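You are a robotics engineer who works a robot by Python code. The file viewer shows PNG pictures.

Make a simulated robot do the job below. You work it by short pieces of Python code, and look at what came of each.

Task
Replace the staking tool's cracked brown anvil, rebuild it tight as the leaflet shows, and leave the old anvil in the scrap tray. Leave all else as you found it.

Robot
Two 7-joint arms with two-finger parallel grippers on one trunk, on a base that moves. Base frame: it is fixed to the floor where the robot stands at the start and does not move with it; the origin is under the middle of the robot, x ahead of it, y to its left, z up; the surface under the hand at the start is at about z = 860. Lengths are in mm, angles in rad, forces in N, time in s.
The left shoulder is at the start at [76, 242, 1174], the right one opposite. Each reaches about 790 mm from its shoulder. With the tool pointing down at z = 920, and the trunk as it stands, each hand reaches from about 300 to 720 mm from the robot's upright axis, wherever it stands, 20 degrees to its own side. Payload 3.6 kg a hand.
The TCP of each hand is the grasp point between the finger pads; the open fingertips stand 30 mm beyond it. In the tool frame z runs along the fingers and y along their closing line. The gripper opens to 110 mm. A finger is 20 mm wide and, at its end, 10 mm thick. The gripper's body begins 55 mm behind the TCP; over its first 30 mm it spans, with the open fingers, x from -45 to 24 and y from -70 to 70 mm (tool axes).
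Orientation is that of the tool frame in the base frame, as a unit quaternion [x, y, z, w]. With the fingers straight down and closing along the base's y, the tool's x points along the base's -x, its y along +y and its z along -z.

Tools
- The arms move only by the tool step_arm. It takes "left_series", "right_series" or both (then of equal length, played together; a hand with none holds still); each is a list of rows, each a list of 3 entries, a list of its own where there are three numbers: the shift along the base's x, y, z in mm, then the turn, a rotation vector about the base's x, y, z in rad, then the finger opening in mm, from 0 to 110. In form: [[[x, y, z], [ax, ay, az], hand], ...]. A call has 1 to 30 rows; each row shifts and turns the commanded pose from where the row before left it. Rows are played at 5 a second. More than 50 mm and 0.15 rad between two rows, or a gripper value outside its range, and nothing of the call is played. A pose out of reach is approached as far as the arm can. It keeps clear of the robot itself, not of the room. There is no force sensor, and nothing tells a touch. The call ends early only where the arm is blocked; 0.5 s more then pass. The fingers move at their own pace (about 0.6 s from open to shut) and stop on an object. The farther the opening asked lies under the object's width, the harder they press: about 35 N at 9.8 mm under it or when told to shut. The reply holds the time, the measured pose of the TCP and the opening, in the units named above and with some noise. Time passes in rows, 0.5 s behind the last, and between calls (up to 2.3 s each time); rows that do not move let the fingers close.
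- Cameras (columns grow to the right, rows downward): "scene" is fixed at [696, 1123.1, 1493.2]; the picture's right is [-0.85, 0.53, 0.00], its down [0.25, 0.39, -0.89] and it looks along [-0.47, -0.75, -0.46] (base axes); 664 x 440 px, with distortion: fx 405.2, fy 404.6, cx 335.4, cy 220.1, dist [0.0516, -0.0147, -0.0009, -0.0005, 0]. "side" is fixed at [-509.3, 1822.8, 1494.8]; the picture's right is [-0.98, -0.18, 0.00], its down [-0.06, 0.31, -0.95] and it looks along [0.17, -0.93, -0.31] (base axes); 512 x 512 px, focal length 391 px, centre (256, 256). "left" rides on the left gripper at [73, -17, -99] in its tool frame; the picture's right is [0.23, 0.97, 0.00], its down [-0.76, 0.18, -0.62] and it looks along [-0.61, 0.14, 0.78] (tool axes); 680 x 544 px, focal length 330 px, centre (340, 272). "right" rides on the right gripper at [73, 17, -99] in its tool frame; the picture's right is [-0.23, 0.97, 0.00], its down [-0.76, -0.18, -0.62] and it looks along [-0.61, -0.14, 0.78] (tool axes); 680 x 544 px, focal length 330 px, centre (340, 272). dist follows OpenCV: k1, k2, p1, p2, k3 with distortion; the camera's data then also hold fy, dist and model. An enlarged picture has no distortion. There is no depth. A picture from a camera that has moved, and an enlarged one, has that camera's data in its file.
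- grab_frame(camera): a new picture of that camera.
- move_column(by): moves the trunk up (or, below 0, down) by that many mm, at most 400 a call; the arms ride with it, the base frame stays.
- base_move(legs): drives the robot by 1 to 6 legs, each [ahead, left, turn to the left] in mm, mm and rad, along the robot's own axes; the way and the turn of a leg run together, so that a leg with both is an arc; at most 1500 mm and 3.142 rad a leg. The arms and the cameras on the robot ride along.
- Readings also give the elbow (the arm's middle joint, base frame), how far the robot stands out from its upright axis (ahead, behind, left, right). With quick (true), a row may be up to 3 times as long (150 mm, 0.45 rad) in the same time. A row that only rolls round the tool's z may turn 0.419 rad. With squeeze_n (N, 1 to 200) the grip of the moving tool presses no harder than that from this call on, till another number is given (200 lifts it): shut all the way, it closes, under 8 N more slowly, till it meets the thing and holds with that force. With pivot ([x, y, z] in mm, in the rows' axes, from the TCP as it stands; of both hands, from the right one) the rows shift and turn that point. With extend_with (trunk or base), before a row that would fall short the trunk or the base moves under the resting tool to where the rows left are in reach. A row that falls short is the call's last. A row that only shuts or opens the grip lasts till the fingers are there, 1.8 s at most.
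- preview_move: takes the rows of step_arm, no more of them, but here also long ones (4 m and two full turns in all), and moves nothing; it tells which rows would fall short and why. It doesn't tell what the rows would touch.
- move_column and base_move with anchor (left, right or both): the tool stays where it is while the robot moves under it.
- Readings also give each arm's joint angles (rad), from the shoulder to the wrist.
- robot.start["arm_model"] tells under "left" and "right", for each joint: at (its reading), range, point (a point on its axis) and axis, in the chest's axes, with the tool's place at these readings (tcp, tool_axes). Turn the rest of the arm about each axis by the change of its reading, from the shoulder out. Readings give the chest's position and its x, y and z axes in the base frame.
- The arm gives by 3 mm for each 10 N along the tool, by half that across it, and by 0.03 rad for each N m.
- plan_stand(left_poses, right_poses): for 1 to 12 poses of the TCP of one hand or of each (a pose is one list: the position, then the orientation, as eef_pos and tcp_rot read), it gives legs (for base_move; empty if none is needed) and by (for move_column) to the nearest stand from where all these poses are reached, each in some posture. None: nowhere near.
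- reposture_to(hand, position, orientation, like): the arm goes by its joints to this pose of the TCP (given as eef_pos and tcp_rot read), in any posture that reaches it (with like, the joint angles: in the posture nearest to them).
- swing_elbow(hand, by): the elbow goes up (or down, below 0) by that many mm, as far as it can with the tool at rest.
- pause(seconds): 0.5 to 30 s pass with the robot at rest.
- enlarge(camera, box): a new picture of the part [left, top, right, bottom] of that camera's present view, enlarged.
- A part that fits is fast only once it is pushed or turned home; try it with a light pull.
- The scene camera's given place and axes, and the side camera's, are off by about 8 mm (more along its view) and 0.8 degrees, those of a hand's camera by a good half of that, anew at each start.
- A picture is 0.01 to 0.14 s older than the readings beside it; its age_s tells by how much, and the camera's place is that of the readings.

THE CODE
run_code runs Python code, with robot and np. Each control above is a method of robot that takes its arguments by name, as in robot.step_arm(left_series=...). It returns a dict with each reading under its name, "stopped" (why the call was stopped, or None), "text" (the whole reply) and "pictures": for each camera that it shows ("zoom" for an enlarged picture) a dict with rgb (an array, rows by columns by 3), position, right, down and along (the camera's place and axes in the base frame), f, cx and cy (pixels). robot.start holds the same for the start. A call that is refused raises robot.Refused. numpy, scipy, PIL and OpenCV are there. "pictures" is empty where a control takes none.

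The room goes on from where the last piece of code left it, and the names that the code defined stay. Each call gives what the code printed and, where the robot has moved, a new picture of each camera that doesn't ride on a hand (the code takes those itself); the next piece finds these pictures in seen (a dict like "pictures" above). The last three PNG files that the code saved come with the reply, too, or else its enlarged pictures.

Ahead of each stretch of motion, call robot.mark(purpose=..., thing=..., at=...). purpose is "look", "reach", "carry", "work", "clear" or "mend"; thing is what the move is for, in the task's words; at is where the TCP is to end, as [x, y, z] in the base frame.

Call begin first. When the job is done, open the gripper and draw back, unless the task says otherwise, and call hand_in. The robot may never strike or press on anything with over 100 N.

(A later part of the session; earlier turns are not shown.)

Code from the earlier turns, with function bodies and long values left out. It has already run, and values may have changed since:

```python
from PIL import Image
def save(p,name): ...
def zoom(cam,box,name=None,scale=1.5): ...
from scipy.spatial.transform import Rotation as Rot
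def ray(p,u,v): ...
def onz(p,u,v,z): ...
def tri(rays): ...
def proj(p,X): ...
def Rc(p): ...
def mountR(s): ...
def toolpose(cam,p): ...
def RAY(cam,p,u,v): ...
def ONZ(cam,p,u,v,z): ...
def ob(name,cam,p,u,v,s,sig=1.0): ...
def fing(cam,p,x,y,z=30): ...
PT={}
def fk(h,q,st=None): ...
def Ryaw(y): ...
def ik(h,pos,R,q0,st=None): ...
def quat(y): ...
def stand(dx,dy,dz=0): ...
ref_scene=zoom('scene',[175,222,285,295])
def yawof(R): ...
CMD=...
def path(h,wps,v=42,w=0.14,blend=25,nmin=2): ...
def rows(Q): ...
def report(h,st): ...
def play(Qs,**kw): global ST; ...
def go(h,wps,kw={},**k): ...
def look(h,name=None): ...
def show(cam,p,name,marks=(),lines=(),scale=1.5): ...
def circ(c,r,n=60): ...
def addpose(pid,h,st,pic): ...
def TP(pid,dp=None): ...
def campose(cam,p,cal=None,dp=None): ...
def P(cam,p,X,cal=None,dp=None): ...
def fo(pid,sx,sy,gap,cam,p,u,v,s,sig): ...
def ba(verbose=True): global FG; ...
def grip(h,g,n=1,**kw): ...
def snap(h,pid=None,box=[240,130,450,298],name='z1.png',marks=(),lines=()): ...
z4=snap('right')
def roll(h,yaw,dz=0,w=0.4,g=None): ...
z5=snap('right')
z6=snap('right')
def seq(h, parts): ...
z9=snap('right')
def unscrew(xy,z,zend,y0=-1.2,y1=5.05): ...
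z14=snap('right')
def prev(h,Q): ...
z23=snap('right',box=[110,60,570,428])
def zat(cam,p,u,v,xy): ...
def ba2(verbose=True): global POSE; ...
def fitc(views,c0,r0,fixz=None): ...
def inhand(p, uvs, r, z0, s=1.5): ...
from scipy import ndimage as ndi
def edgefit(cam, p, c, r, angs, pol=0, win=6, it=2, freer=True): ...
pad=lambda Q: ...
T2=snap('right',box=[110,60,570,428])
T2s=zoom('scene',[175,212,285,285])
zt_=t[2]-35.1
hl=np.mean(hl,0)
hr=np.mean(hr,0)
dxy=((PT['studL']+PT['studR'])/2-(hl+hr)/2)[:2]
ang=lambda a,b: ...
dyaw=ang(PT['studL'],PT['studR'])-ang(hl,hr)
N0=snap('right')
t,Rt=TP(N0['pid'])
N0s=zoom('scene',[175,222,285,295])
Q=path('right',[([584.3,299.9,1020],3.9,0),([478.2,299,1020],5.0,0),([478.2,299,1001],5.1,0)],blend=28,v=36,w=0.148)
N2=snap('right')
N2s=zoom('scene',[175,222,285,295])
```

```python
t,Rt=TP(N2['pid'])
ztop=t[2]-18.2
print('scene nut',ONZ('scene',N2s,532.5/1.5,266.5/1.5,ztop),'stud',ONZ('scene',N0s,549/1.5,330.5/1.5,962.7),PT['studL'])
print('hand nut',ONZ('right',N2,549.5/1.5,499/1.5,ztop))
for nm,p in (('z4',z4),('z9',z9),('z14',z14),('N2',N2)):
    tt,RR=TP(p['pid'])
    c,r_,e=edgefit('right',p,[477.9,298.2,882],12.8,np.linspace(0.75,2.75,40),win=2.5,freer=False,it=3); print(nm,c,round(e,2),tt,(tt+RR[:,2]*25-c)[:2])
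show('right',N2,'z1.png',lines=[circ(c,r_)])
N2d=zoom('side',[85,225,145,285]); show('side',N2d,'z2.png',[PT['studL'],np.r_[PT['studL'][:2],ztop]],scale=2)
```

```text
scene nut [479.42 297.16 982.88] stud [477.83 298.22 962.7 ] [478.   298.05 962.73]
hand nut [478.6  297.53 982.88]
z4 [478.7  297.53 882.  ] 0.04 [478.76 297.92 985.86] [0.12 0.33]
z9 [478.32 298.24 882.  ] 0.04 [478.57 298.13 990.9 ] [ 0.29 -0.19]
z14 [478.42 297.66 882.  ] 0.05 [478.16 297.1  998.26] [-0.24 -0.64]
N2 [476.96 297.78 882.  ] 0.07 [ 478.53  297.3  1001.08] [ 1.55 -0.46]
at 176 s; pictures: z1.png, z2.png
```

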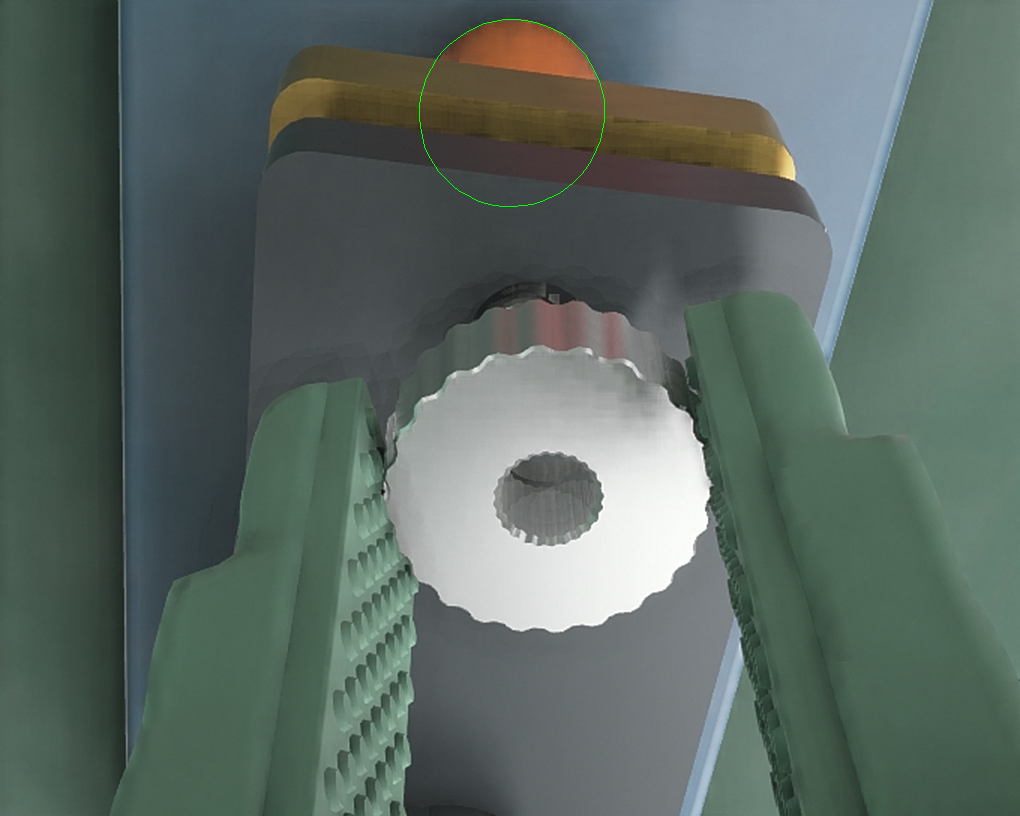

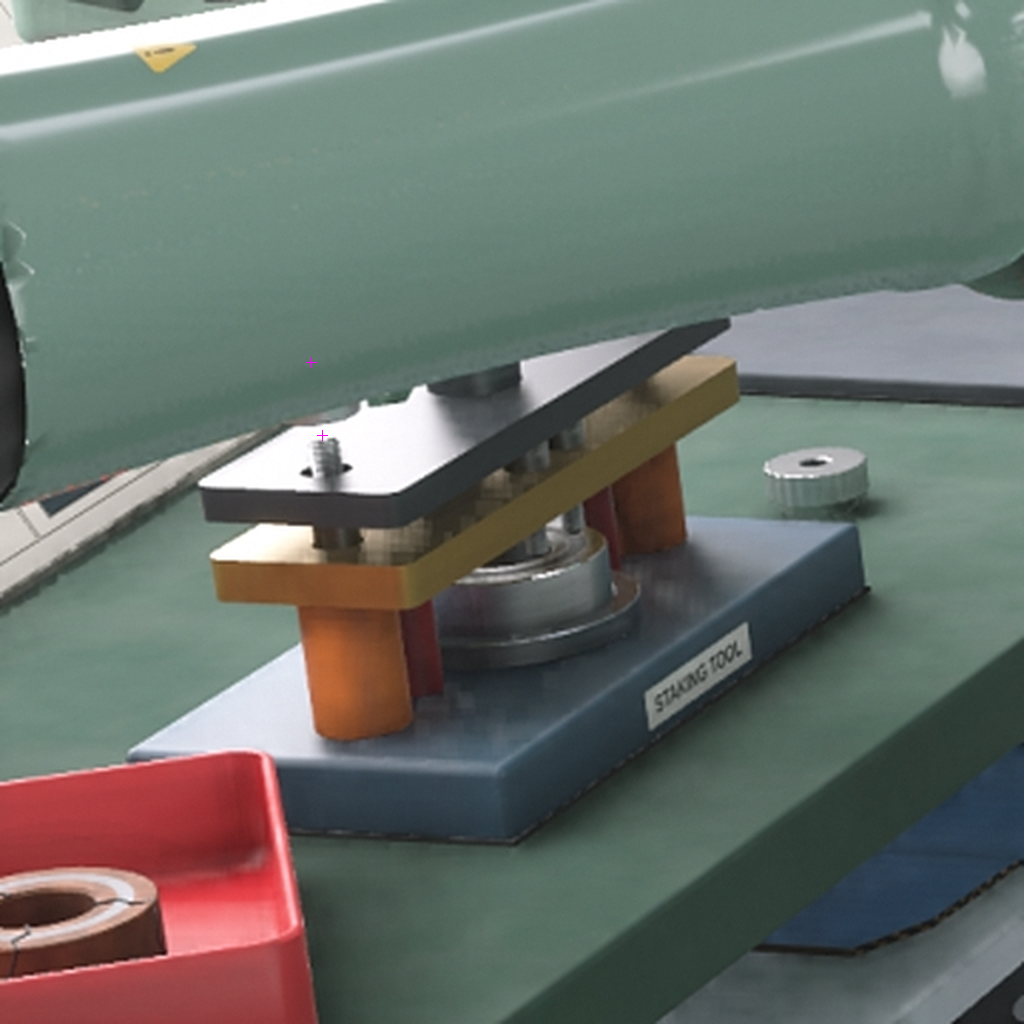

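```python
go('right',[([477.3,299.3,999],5.1,0),([477.5,299.2,989.3],5.1,0)],v=3.5,blend=1)
N3=snap('right')
N3s=zoom('scene',[175,222,285,295]); show('scene',N3s,'z2.png',[np.r_[PT['studL'][:2],z] for z in (967.8,973.3)])
```

```text
right t 177.3 cmd [477.5 299.2 989.3] 5.1 | read-cmd [ 0.5 -0.8  3.1] fk-cmd [-0.03 -0.12  2.82] rot mrad [ 0.  0. -8.] [-0.  2. -9.] gap 28.1 j 0.192 -2.798  
P54 [477.72 298.93 992.32]
at 177 s; pictures: scene, side, z1.png, z2.png
```

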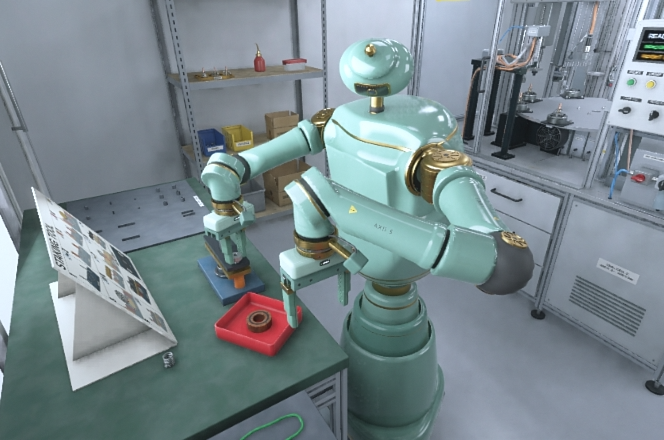

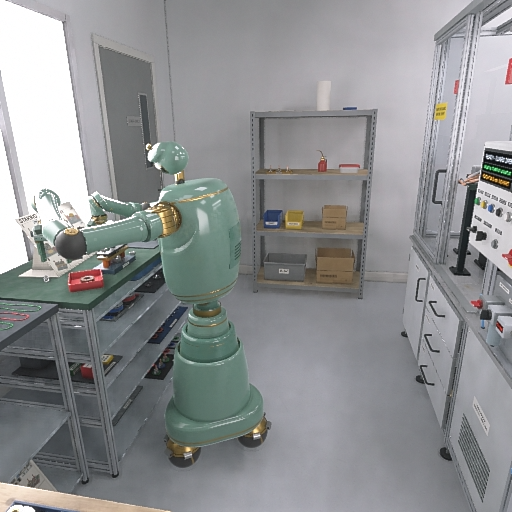

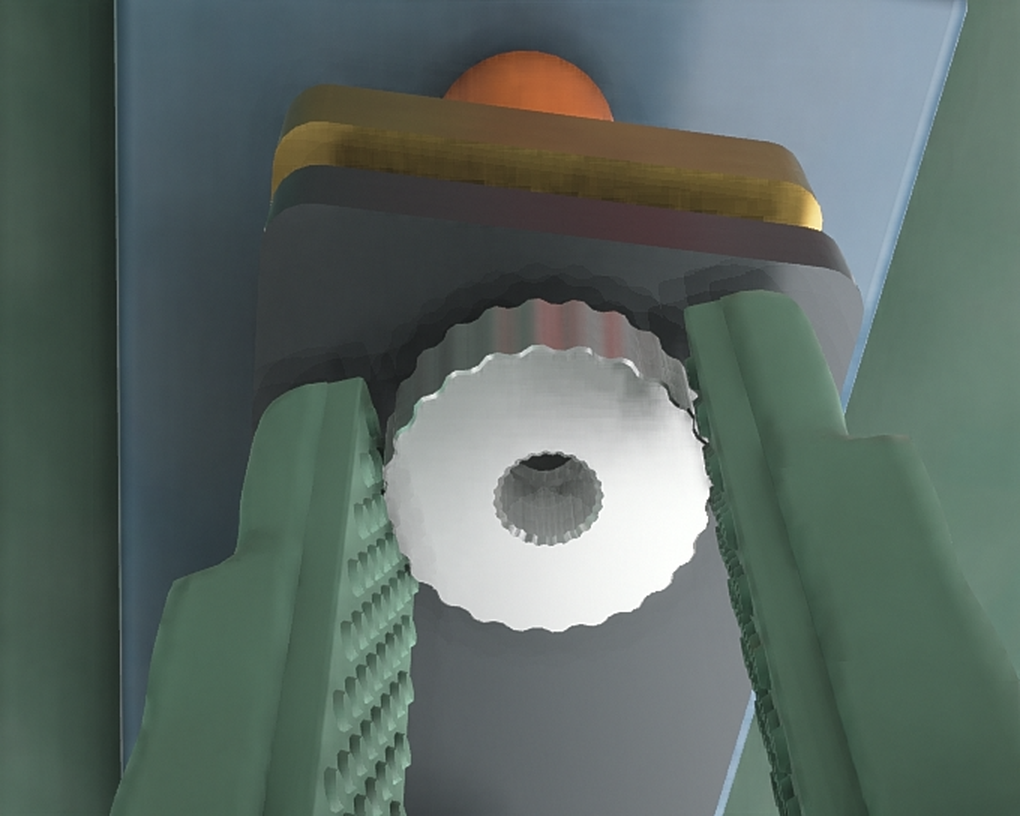

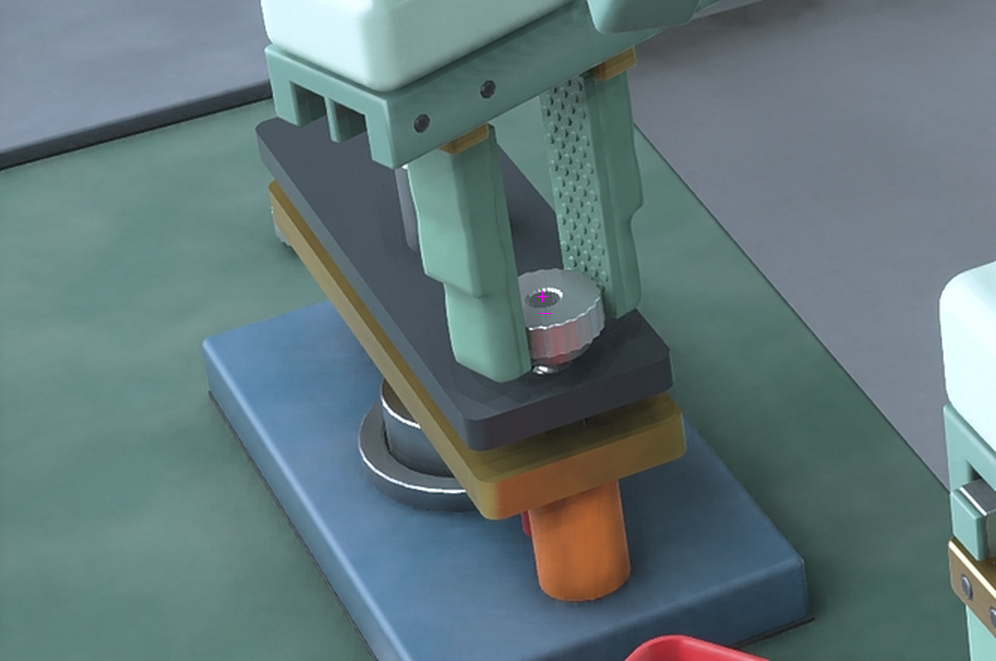

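```python
robot.mark(purpose='work',thing='left nut',at=[478,298,986])
NL=np.array([477.9,299.0])
Q=seq('right',[([(np.r_[NL,989.2],4.6,0)],dict(w=0.25)),([(np.r_[NL,988.6],-1.55,0)],dict(w=0.41))])
if prev('right',Q): play({'right':Q})
N4=snap('right')
N4s=zoom('scene',[175,222,285,295]); show('scene',N4s,'z2.png',[np.r_[PT['studL'][:2],z] for z in (967.8,973.3)])
```

```text
preview 21 rows: every row is in reach
right t 181.8 cmd [477.9 299.  988.6] -1.55 | read-cmd [-0.1 -0.9  3.1] fk-cmd [-0.62 -1.49  2.96] rot mrad [-0.  3. -4.] [ 0. -0. -5.] gap 28.1 j 0.066 3.011  
P55 [477.33 297.71 991.63]
at 182 s; pictures: scene, side, z1.png, z2.png
```

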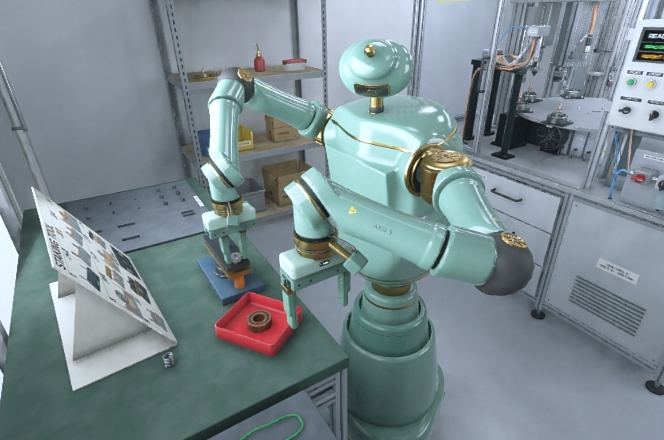

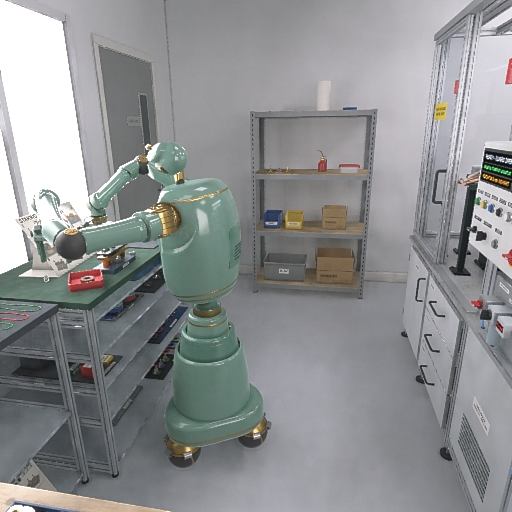

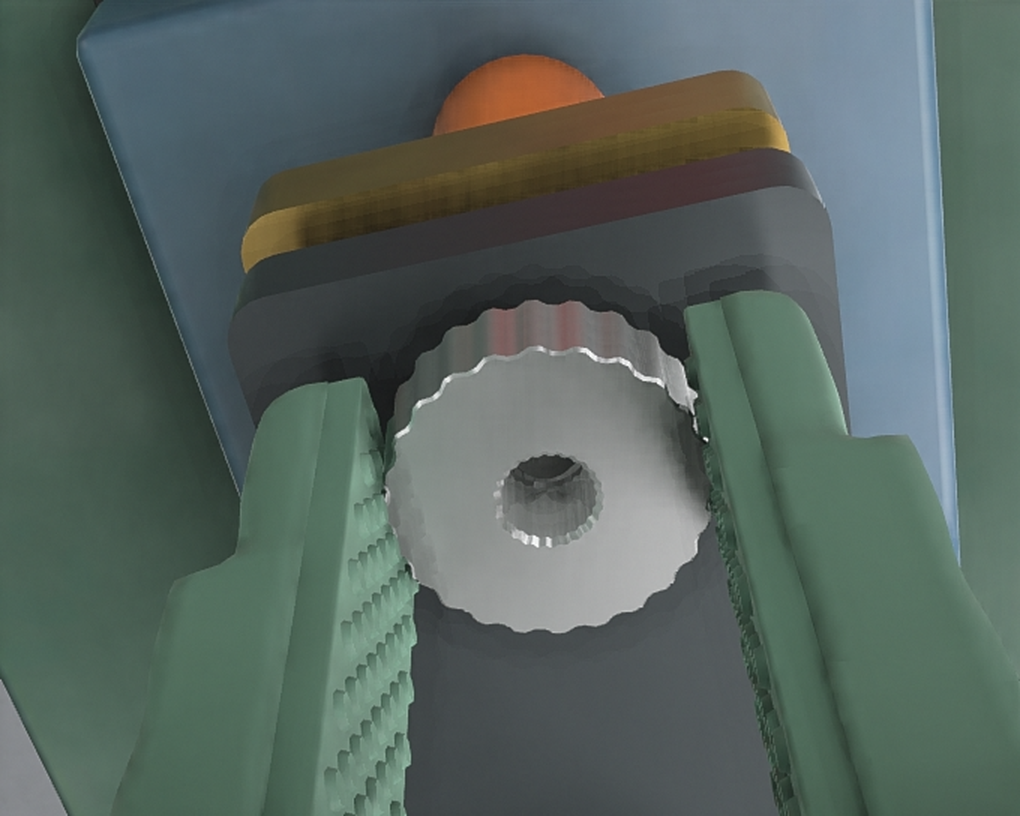

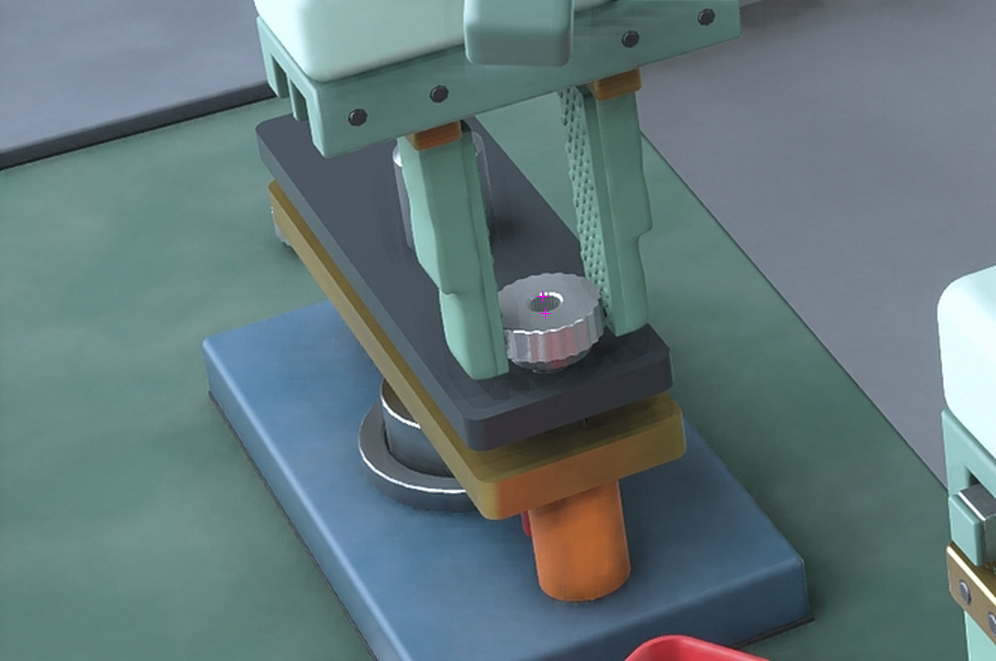

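```python
def screw(xy,z,zend,y0=5.15,y1=-1.5,name=None):
    play({'right':seq('right',[('grip',42),([(np.r_[xy,z],y0,42)],dict(w=0.41)),('grip',0)])})
    a=snap('right',name=name)
    go('right',[(np.r_[xy,zend],y1,0)],w=0.41); return a
screw(NL,990.0,988.2)
screw(NL,988.7,986.8)
N5=snap('right')
N5s=zoom('scene',[175,222,285,295]); show('scene',N5s,'z2.png',[np.r_[PT['studL'][:2],z] for z in (967.8,973.3)])
```

```text
right t 186.9 cmd [477.9 299.  990. ] 5.15 | read-cmd [ 0.  -1.4  1.4] fk-cmd [ 0.63 -1.03  2.59] rot mrad [-1.  6.  2.] [1. 5. 5.] gap 28.1 j 0.171 -2.8  
P56 [478.23 297.74 991.33]
right t 191.1 cmd [477.9 299.  988.2] -1.5 | read-cmd [ 1.4 -0.9 -0.1] fk-cmd [-1.02 -1.1   0.31] rot mrad [ 4.  2. -6.] [ 5.  1. -4.] gap 28.1 j 0.075 2.972  
right t 196.2 cmd [477.9 299.  988.7] 5.15 | read-cmd [ 1.3 -2.1  0.2] fk-cmd [ 1.35 -1.88  1.48] rot mrad [-4.  0.  2.] [-6. -0.  1.] gap 28.5 j 0.178 -2.805  
P57 [479.07 296.99 989.41]
right t 200.4 cmd [477.9 299.  986.8] -1.5 | read-cmd [ 0.  -3.5  0.2] fk-cmd [ 0.72 -1.76  1.82] rot mrad [-1. -1.  1.] [ 0. -3.  1.] gap 28.5 j 0.075 2.972  
P58 [478.37 296.44 987.96]
at 200 s; pictures: scene, side, z1.png, z2.png
```

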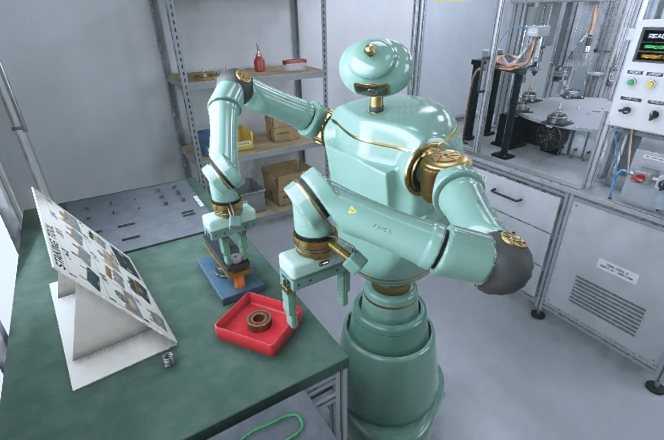

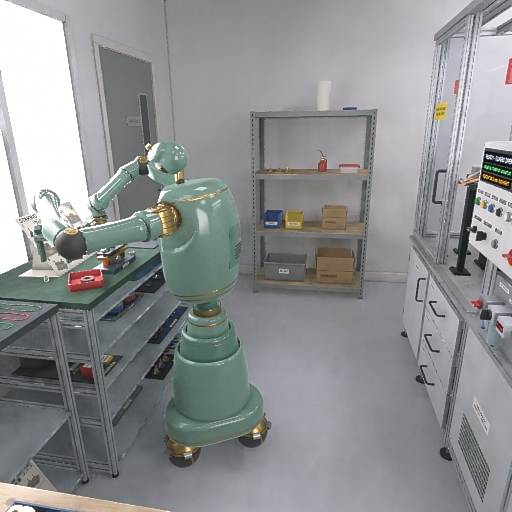

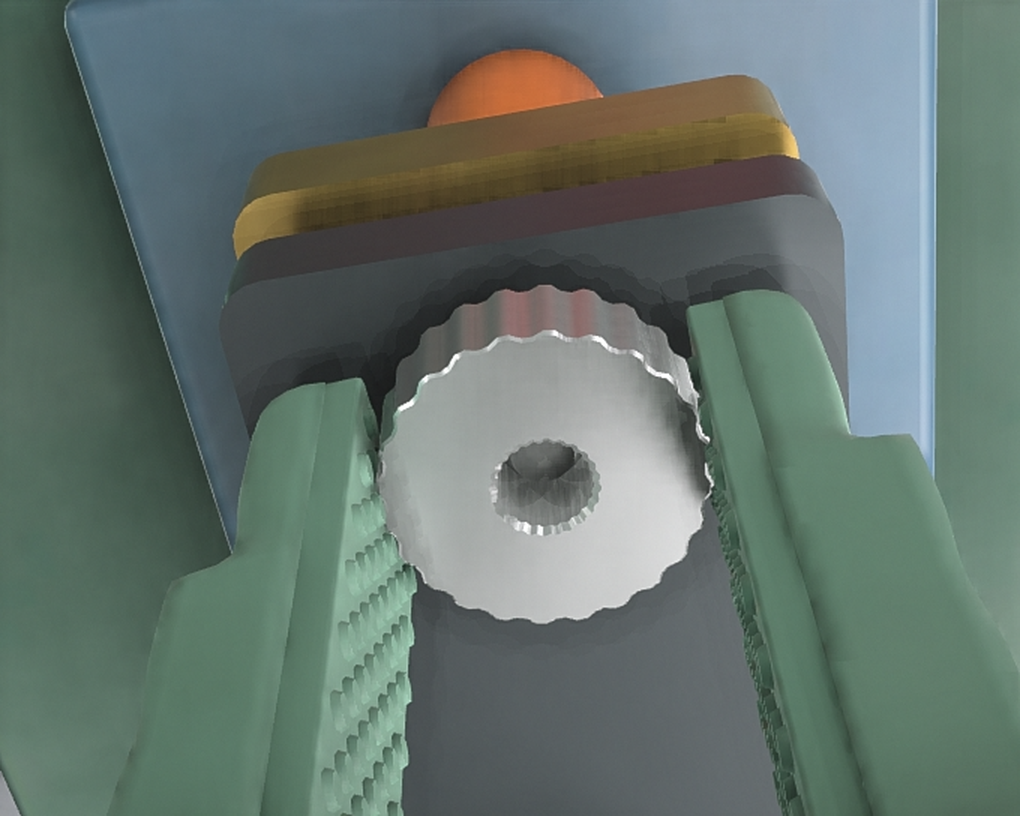

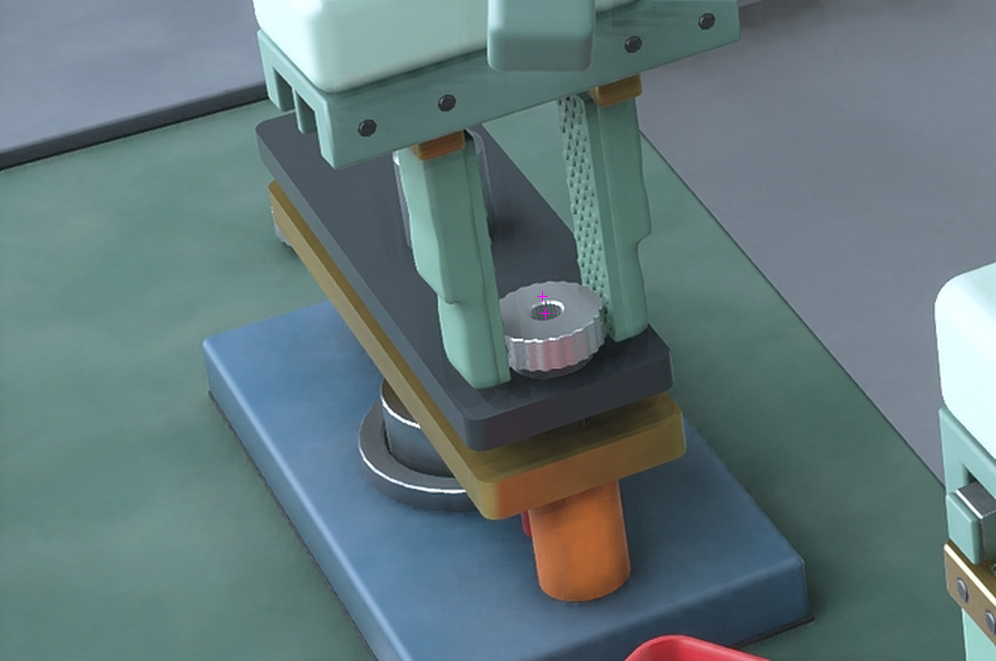

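```python
def phase(p):
    # angle of the knurl in the hand (rad, period 2pi/24) from the nut's lower outline
    cam='right'; t,Rt=TP(p['pid']); g=p['rgb'].astype(float)
    best=None
    from scipy.optimize import minimize
    # find rim points on the side away from the camera
    c0=np.array([0,0,18.5]); A=np.linspace(np.pi-0.85,np.pi+0.85,140); rs=np.linspace(11.5,17.5,121); R_=[]
    for a in A:
        X=t+(c0+rs[:,None]*np.array([np.cos(a),np.sin(a),0]))@Rt.T; uv=P(cam,p,X)-0.5
        v=ndi.map_coordinates(g.mean(2),[uv[:,1],uv[:,0]],order=1); d=np.abs(np.gradient(ndi.gaussian_filter1d(v,1.5))); R_.append(rs[d.argmax()])
    R_=np.array(R_); M=np.stack([np.ones_like(A),np.cos(A),np.sin(A),np.cos(24*A),np.sin(24*A)],1); k=np.linalg.lstsq(M,R_,rcond=None)[0]
    return round(np.arctan2(k[4],k[3])/24,3),round(np.hypot(k[3],k[4]),2)
print([phase(p) for p in (z4,z5,z6,N2,N3,N4)])
a=screw(NL,987.0,985.8,5.15,0.55,name=None)
N6=snap('right'); print(phase(a),phase(N6))
N6s=zoom('scene',[175,222,285,295]); show('scene',N6s,'z2.png',[np.r_[PT['studL'][:2],z] for z in (967.8,973.3)])
```

```text
[(np.float64(-0.053), np.float64(0.29)), (np.float64(-0.053), np.float64(0.28)), (np.float64(-0.063), np.float64(0.3)), (np.float64(-0.122), np.float64(0.29)), (np.float64(-0.124), np.float64(0.29)), (np.float64(0.118), np.float64(0.29))]
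right t 205.7 cmd [477.9 299.  987. ] 5.15 | read-cmd [-0.5  0.1  0.4] fk-cmd [ 0.54 -0.67  1.25] rot mrad [ 3.  1. -1.] [ 2.  0. -1.] gap 28.7 j 0.178 -2.819  
P59 [477.89 298.4  987.61]
right t 208.9 cmd [477.9 299.  985.8] 0.55 | read-cmd [-0.3 -1.4  0.6] fk-cmd [ 1.18 -2.35  1.06] rot mrad [-1. -2. -1.] [-2. -4. -2.] gap 28.7 j 0.227 1.223  
P60 [478.39 297.02 986.67]
(np.float64(0.115), np.float64(0.29)) (np.float64(0.117), np.float64(0.29))
at 209 s; pictures: scene, side, z1.png, z2.png
```

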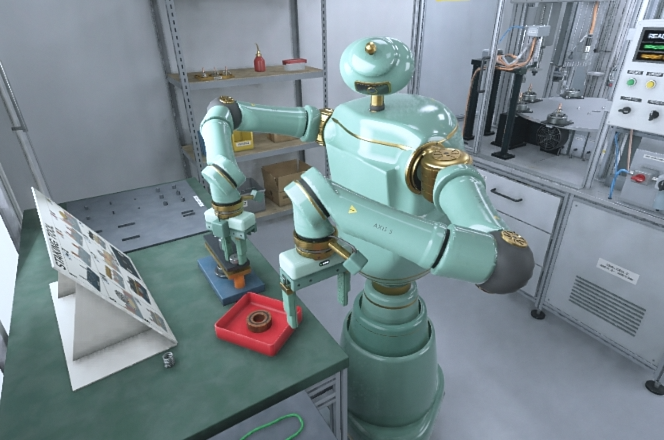

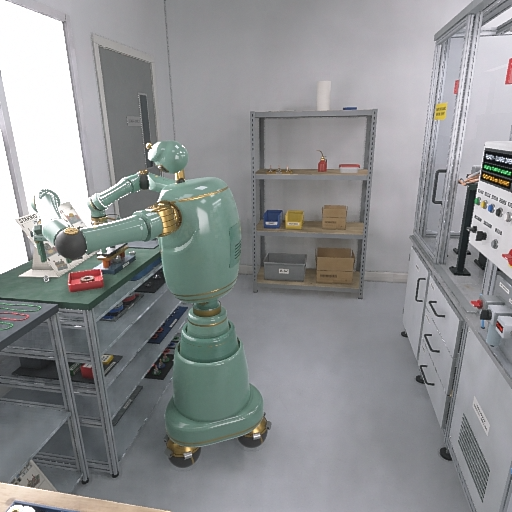

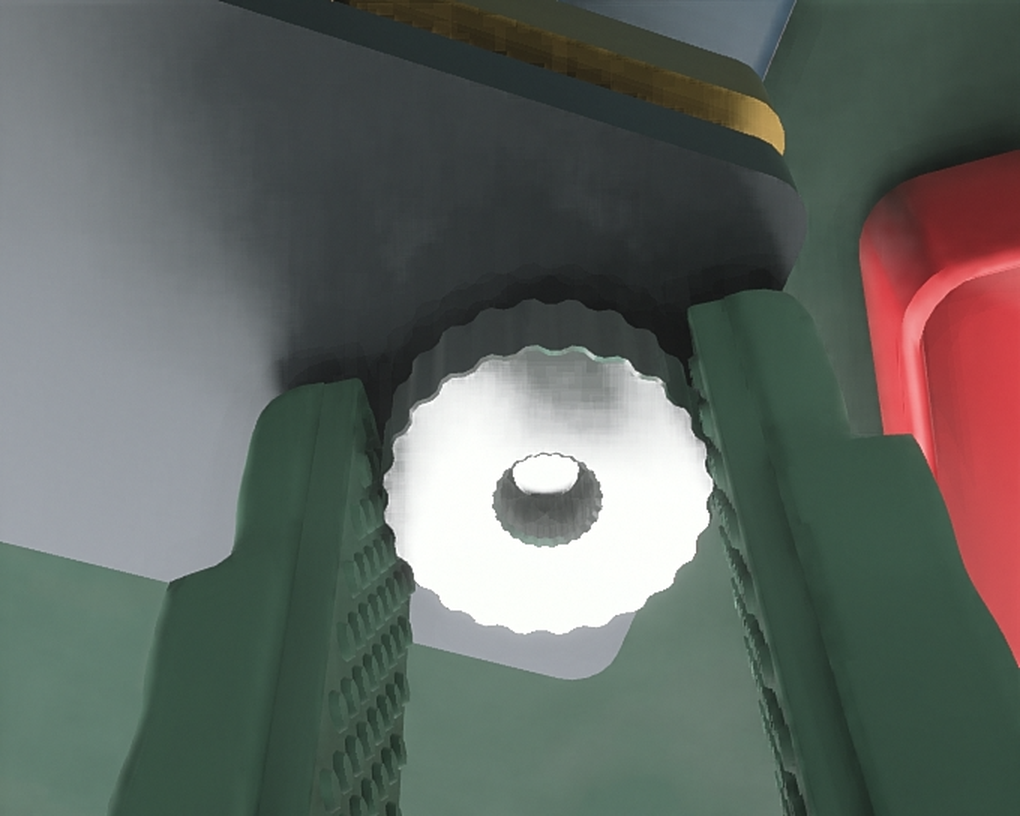

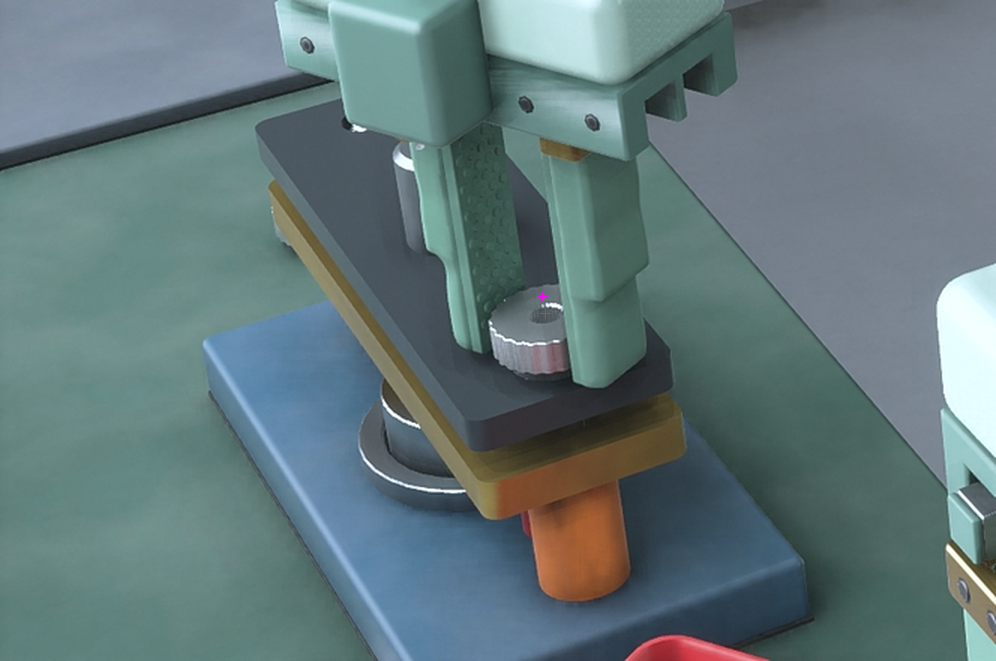

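```python
import cv2
def shift(a,b,box):
    x0,y0,x1,y1=box; A=cv2.cvtColor(a['rgb'][y0:y1,x0:x1],cv2.COLOR_RGB2GRAY).astype(np.float32); B=cv2.cvtColor(b['rgb'][y0:y1,x0:x1],cv2.COLOR_RGB2GRAY).astype(np.float32)
    A=cv2.GaussianBlur(A,(0,0),1);B=cv2.GaussianBlur(B,(0,0),1)
    try: _,W=cv2.findTransformECC(A,B,np.eye(2,3,dtype=np.float32),cv2.MOTION_TRANSLATION); return W[:,2].round(2)
    except Exception: return np.array([99,99])
def wrap(d): return (d+np.pi/24)%(np.pi/12)-np.pi/24
def tighten(p0,ymin=-1.5,step=0.39):
    ph=phase(p0)[0]
    while CMD['right']['yaw']-step>ymin-0.03:
        c=CMD['right']; go('right',[(c['p']+[0,0,-0.08],c['yaw']-step,0)],w=0.3)
        p=snap('right'); s=zoom('scene',[175,222,285,295]); ph2=phase(p)[0]
        lag=yawof(Ryaw(0)@Ryaw(CMD['right']['yaw']).T@TP(p['pid'])[1]) if False else Rot.from_matrix(TP(p['pid'])[1]@Ryaw(CMD['right']['yaw']).T).as_rotvec()[2]
        mv=shift(N0s,s,(125,215,165,275)); print('  slip',round(wrap(ph2-ph),3),'lag',round(lag,3),'base px',mv,'plate px',shift(N0s,s,(295,268,335,308)))
        if abs(wrap(ph2-ph))>0.04 or abs(lag)>0.02 or np.abs(mv).max()>1: return p,s
        ph=ph2
    return p,s
N7,N7s=tighten(N6)
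show('scene',N7s,'z2.png',[np.r_[PT['studL'][:2],z] for z in (967.8,973.3)])
```

```text
right t 210.0 cmd [477.9  299.   985.72] 0.16 | read-cmd [-0.3  -1.3   0.58] fk-cmd [ 0.1  -0.53  2.51] rot mrad [-2. -0.  0.] [ 0. -2.  0.] gap 28.7 j 0.208 1.562  
P61 [477.57 297.96 986.96]
  slip 0.0 lag -0.0 base px [99 99] plate px [0.66 0.74]
at 210 s; pictures: scene, side, z1.png, z2.png
```

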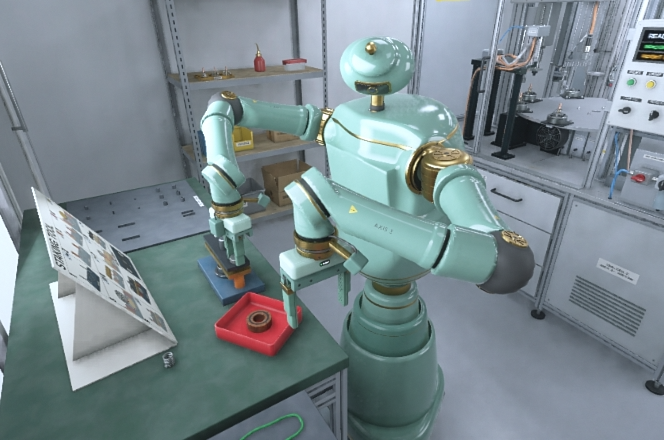

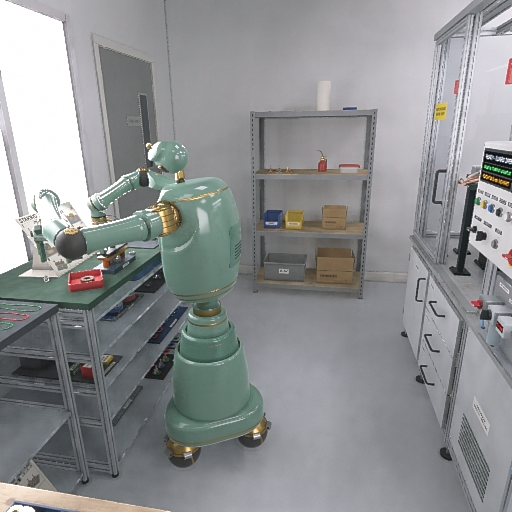

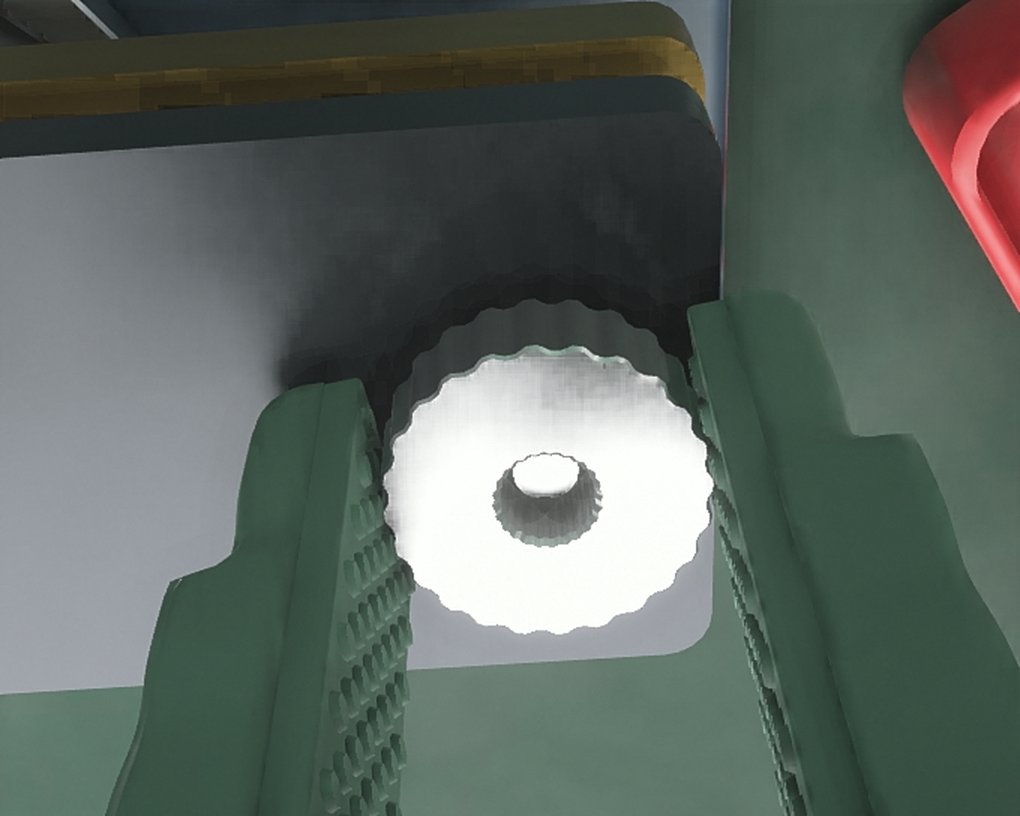

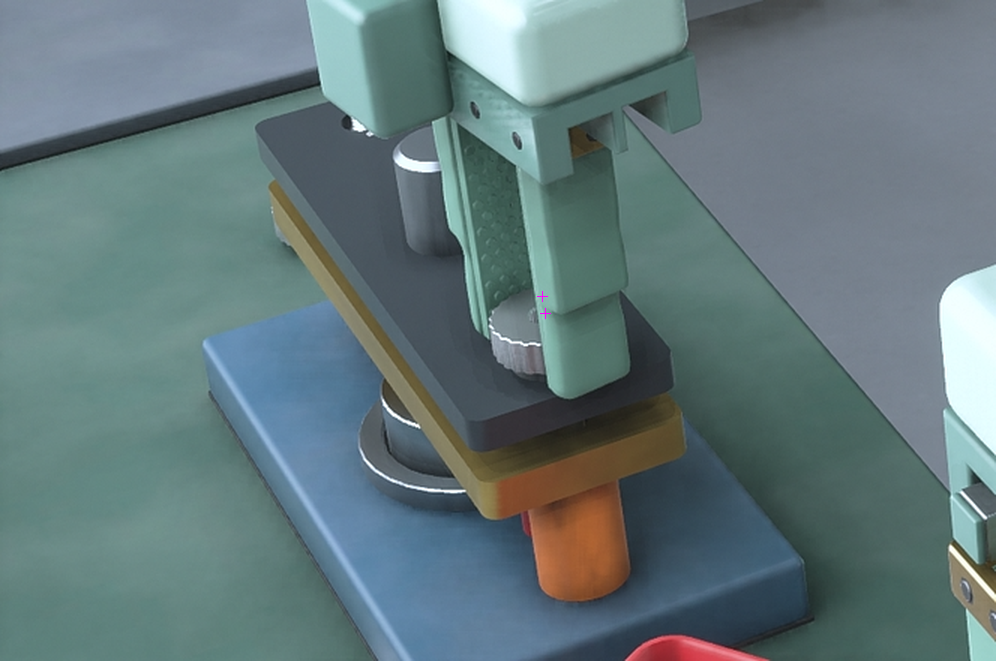

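```python
N0s_old=N0s; N0s=N3s
print(shift(N3s,N7s,(125,215,165,275)),shift(N3s,N7s,(295,268,335,308)))
N8,N8s=tighten(N7)
show('scene',N8s,'z2.png',[np.r_[PT['studL'][:2],z] for z in (967.8,973.3)])
```

```text
[0.41 0.69] [0.96 0.53]
right t 211.1 cmd [477.9  299.   985.64] -0.23 | read-cmd [-0.3  -1.3   0.56] fk-cmd [ 0.26 -0.9   2.35] rot mrad [-2.  0. -1.] [-1. -2. -2.] gap 28.7 j 0.182 1.902  
P62 [477.89 298.2  986.74]
  slip 0.0 lag -0.003 base px [0.02 0.01] plate px [1.42 0.76]
right t 212.2 cmd [477.9  299.   985.56] -0.62 | read-cmd [-0.2  -1.2   0.64] fk-cmd [-0.08 -0.55  2.11] rot mrad [-1.  3. -2.] [-2.  0. -0.] gap 28.7 j 0.148 2.231  
P63 [477.65 298.25 986.66]
  slip -0.001 lag -0.002 base px [0.11 0.14] plate px [1.87 0.75]
right t 213.2 cmd [477.9  299.   985.48] -1.01 | read-cmd [-0.1  -1.2   0.62] fk-cmd [ 0.28 -1.91  0.06] rot mrad [2. 3. 2.] [1. 3. 2.] gap 28.7 j 0.105 2.536  
P64 [478.24 297.67 985.9 ]
  slip 0.001 lag 0.001 base px [0.22 0.34] plate px [2.36 1.58]
right t 214.3 cmd [477.9 299.  985.4] -1.4 | read-cmd [ 0.  -1.3  0.6] fk-cmd [ 0.4  -1.91  0.45] rot mrad [-0.  3. -5.] [ 2.  2. -6.] gap 28.7 j 0.059 2.854  
P65 [478.09 297.59 985.97]
  slip -0.001 lag -0.006 base px [-0.02 -0.01] plate px [2.65 2.02]
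at 214 s; pictures: scene, side, z1.png, z2.png
```

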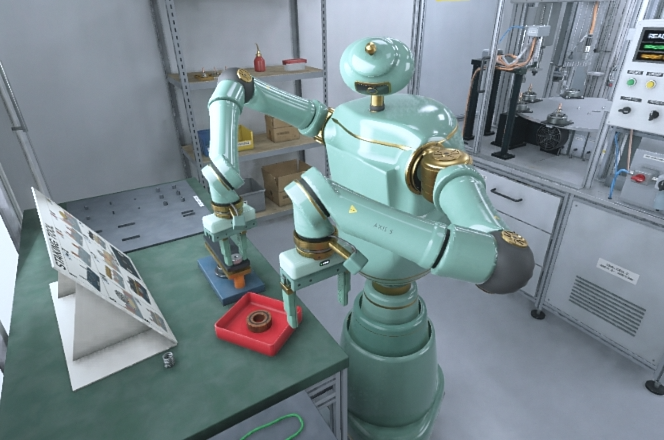

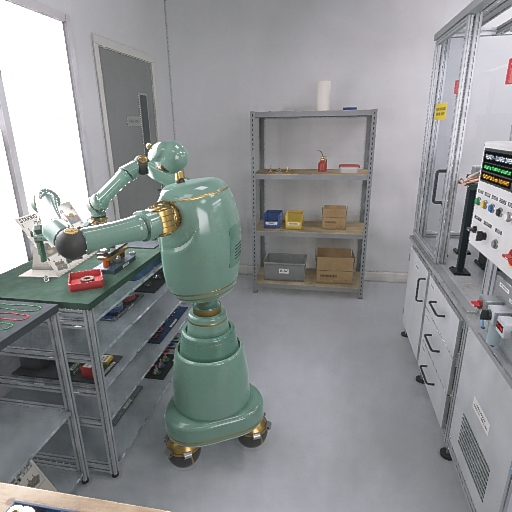

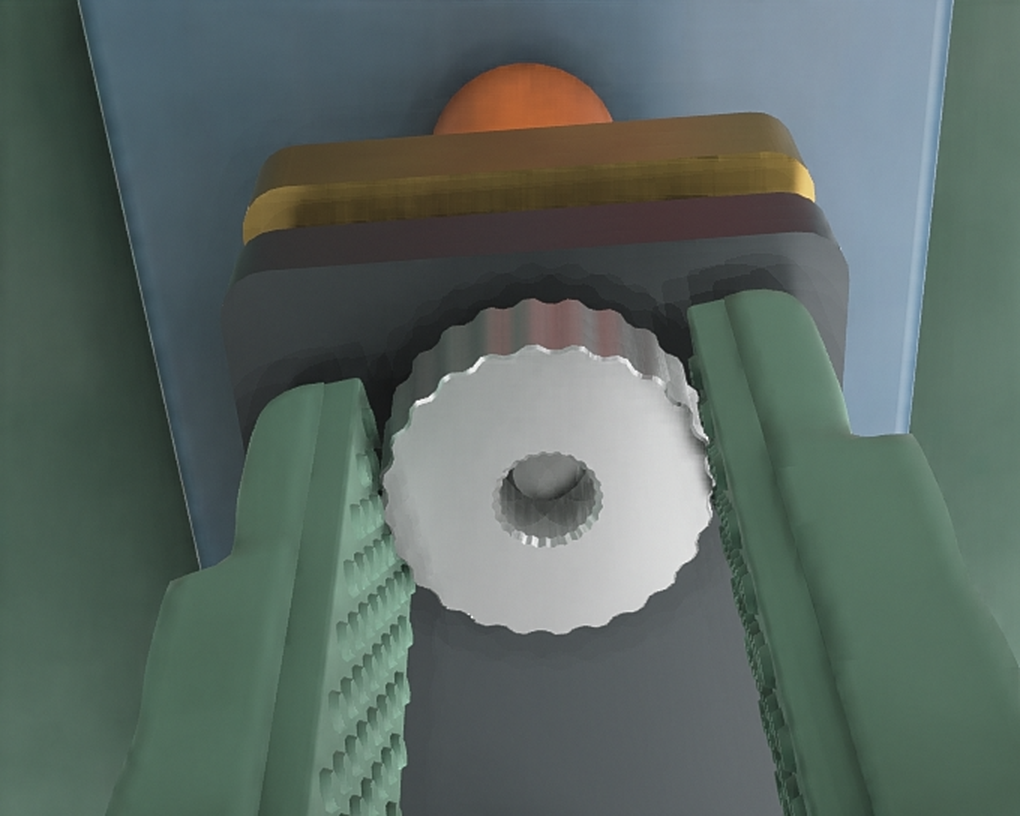

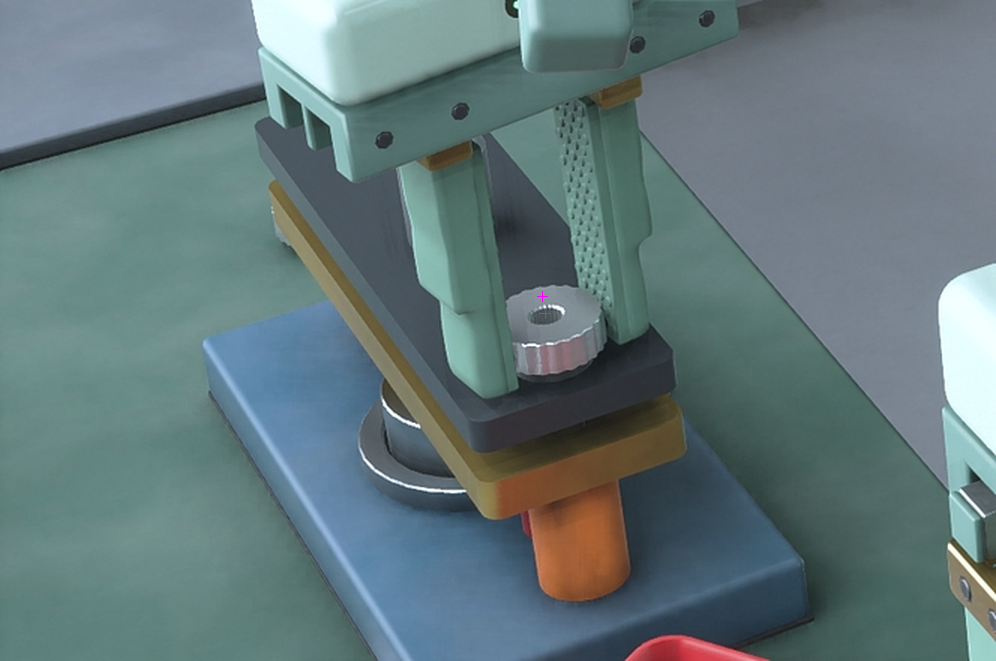

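```python
def cmp(a,b,boxes,name,k=6):
    ims=[]
    for (x0,y0,x1,y1) in boxes:
        ims.append(np.vstack([np.array(Image.fromarray(p['rgb'][y0:y1,x0:x1]).resize(((x1-x0)*k,(y1-y0)*k),Image.BICUBIC)) for p in (a,b)]))
    Image.fromarray(np.hstack(ims)).save(name)
cmp(ref_scene,N8s,[(335,185,410,260),(165,65,215,140),(295,250,345,325),(425,215,465,290)],'z1.png')
for nm,bx in (('nut hole',(347,198,382,222)),('far corner',(165,76,180,112)),('near corner',(300,272,330,304)),('near right',(436,228,456,264)),('guide corner',(305,315,345,350))):
    print(nm,shift(ref_scene,N8s,bx),shift(ref_scene,N3s,bx),shift(ref_scene,N7s,bx),shift(ref_scene,N6s,bx))
a=z6; cmp(z4,N8,[(320,290,410,375)],'z2.png',k=6)
```

```text
nut hole [0.07 0.67] [99 99] [99 99] [1.04 0.36]
far corner [-1.88 -1.92] [-1.05  0.1 ] [-1.18 -0.73] [-0.91 -0.4 ]
near corner [1.84 0.78] [-1.09 -0.57] [ 0.12 -0.05] [-0.1  -0.59]
near right [0.73 0.35] [-1.37 -2.01] [-1.48 -6.63] [-1.86 -7.98]
guide corner [ 0.98 -0.13] [ 0.86 -0.17] [ 0.86 -0.1 ] [ 0.78 -0.1 ]
at 214 s; pictures: z1.png, z2.png
```

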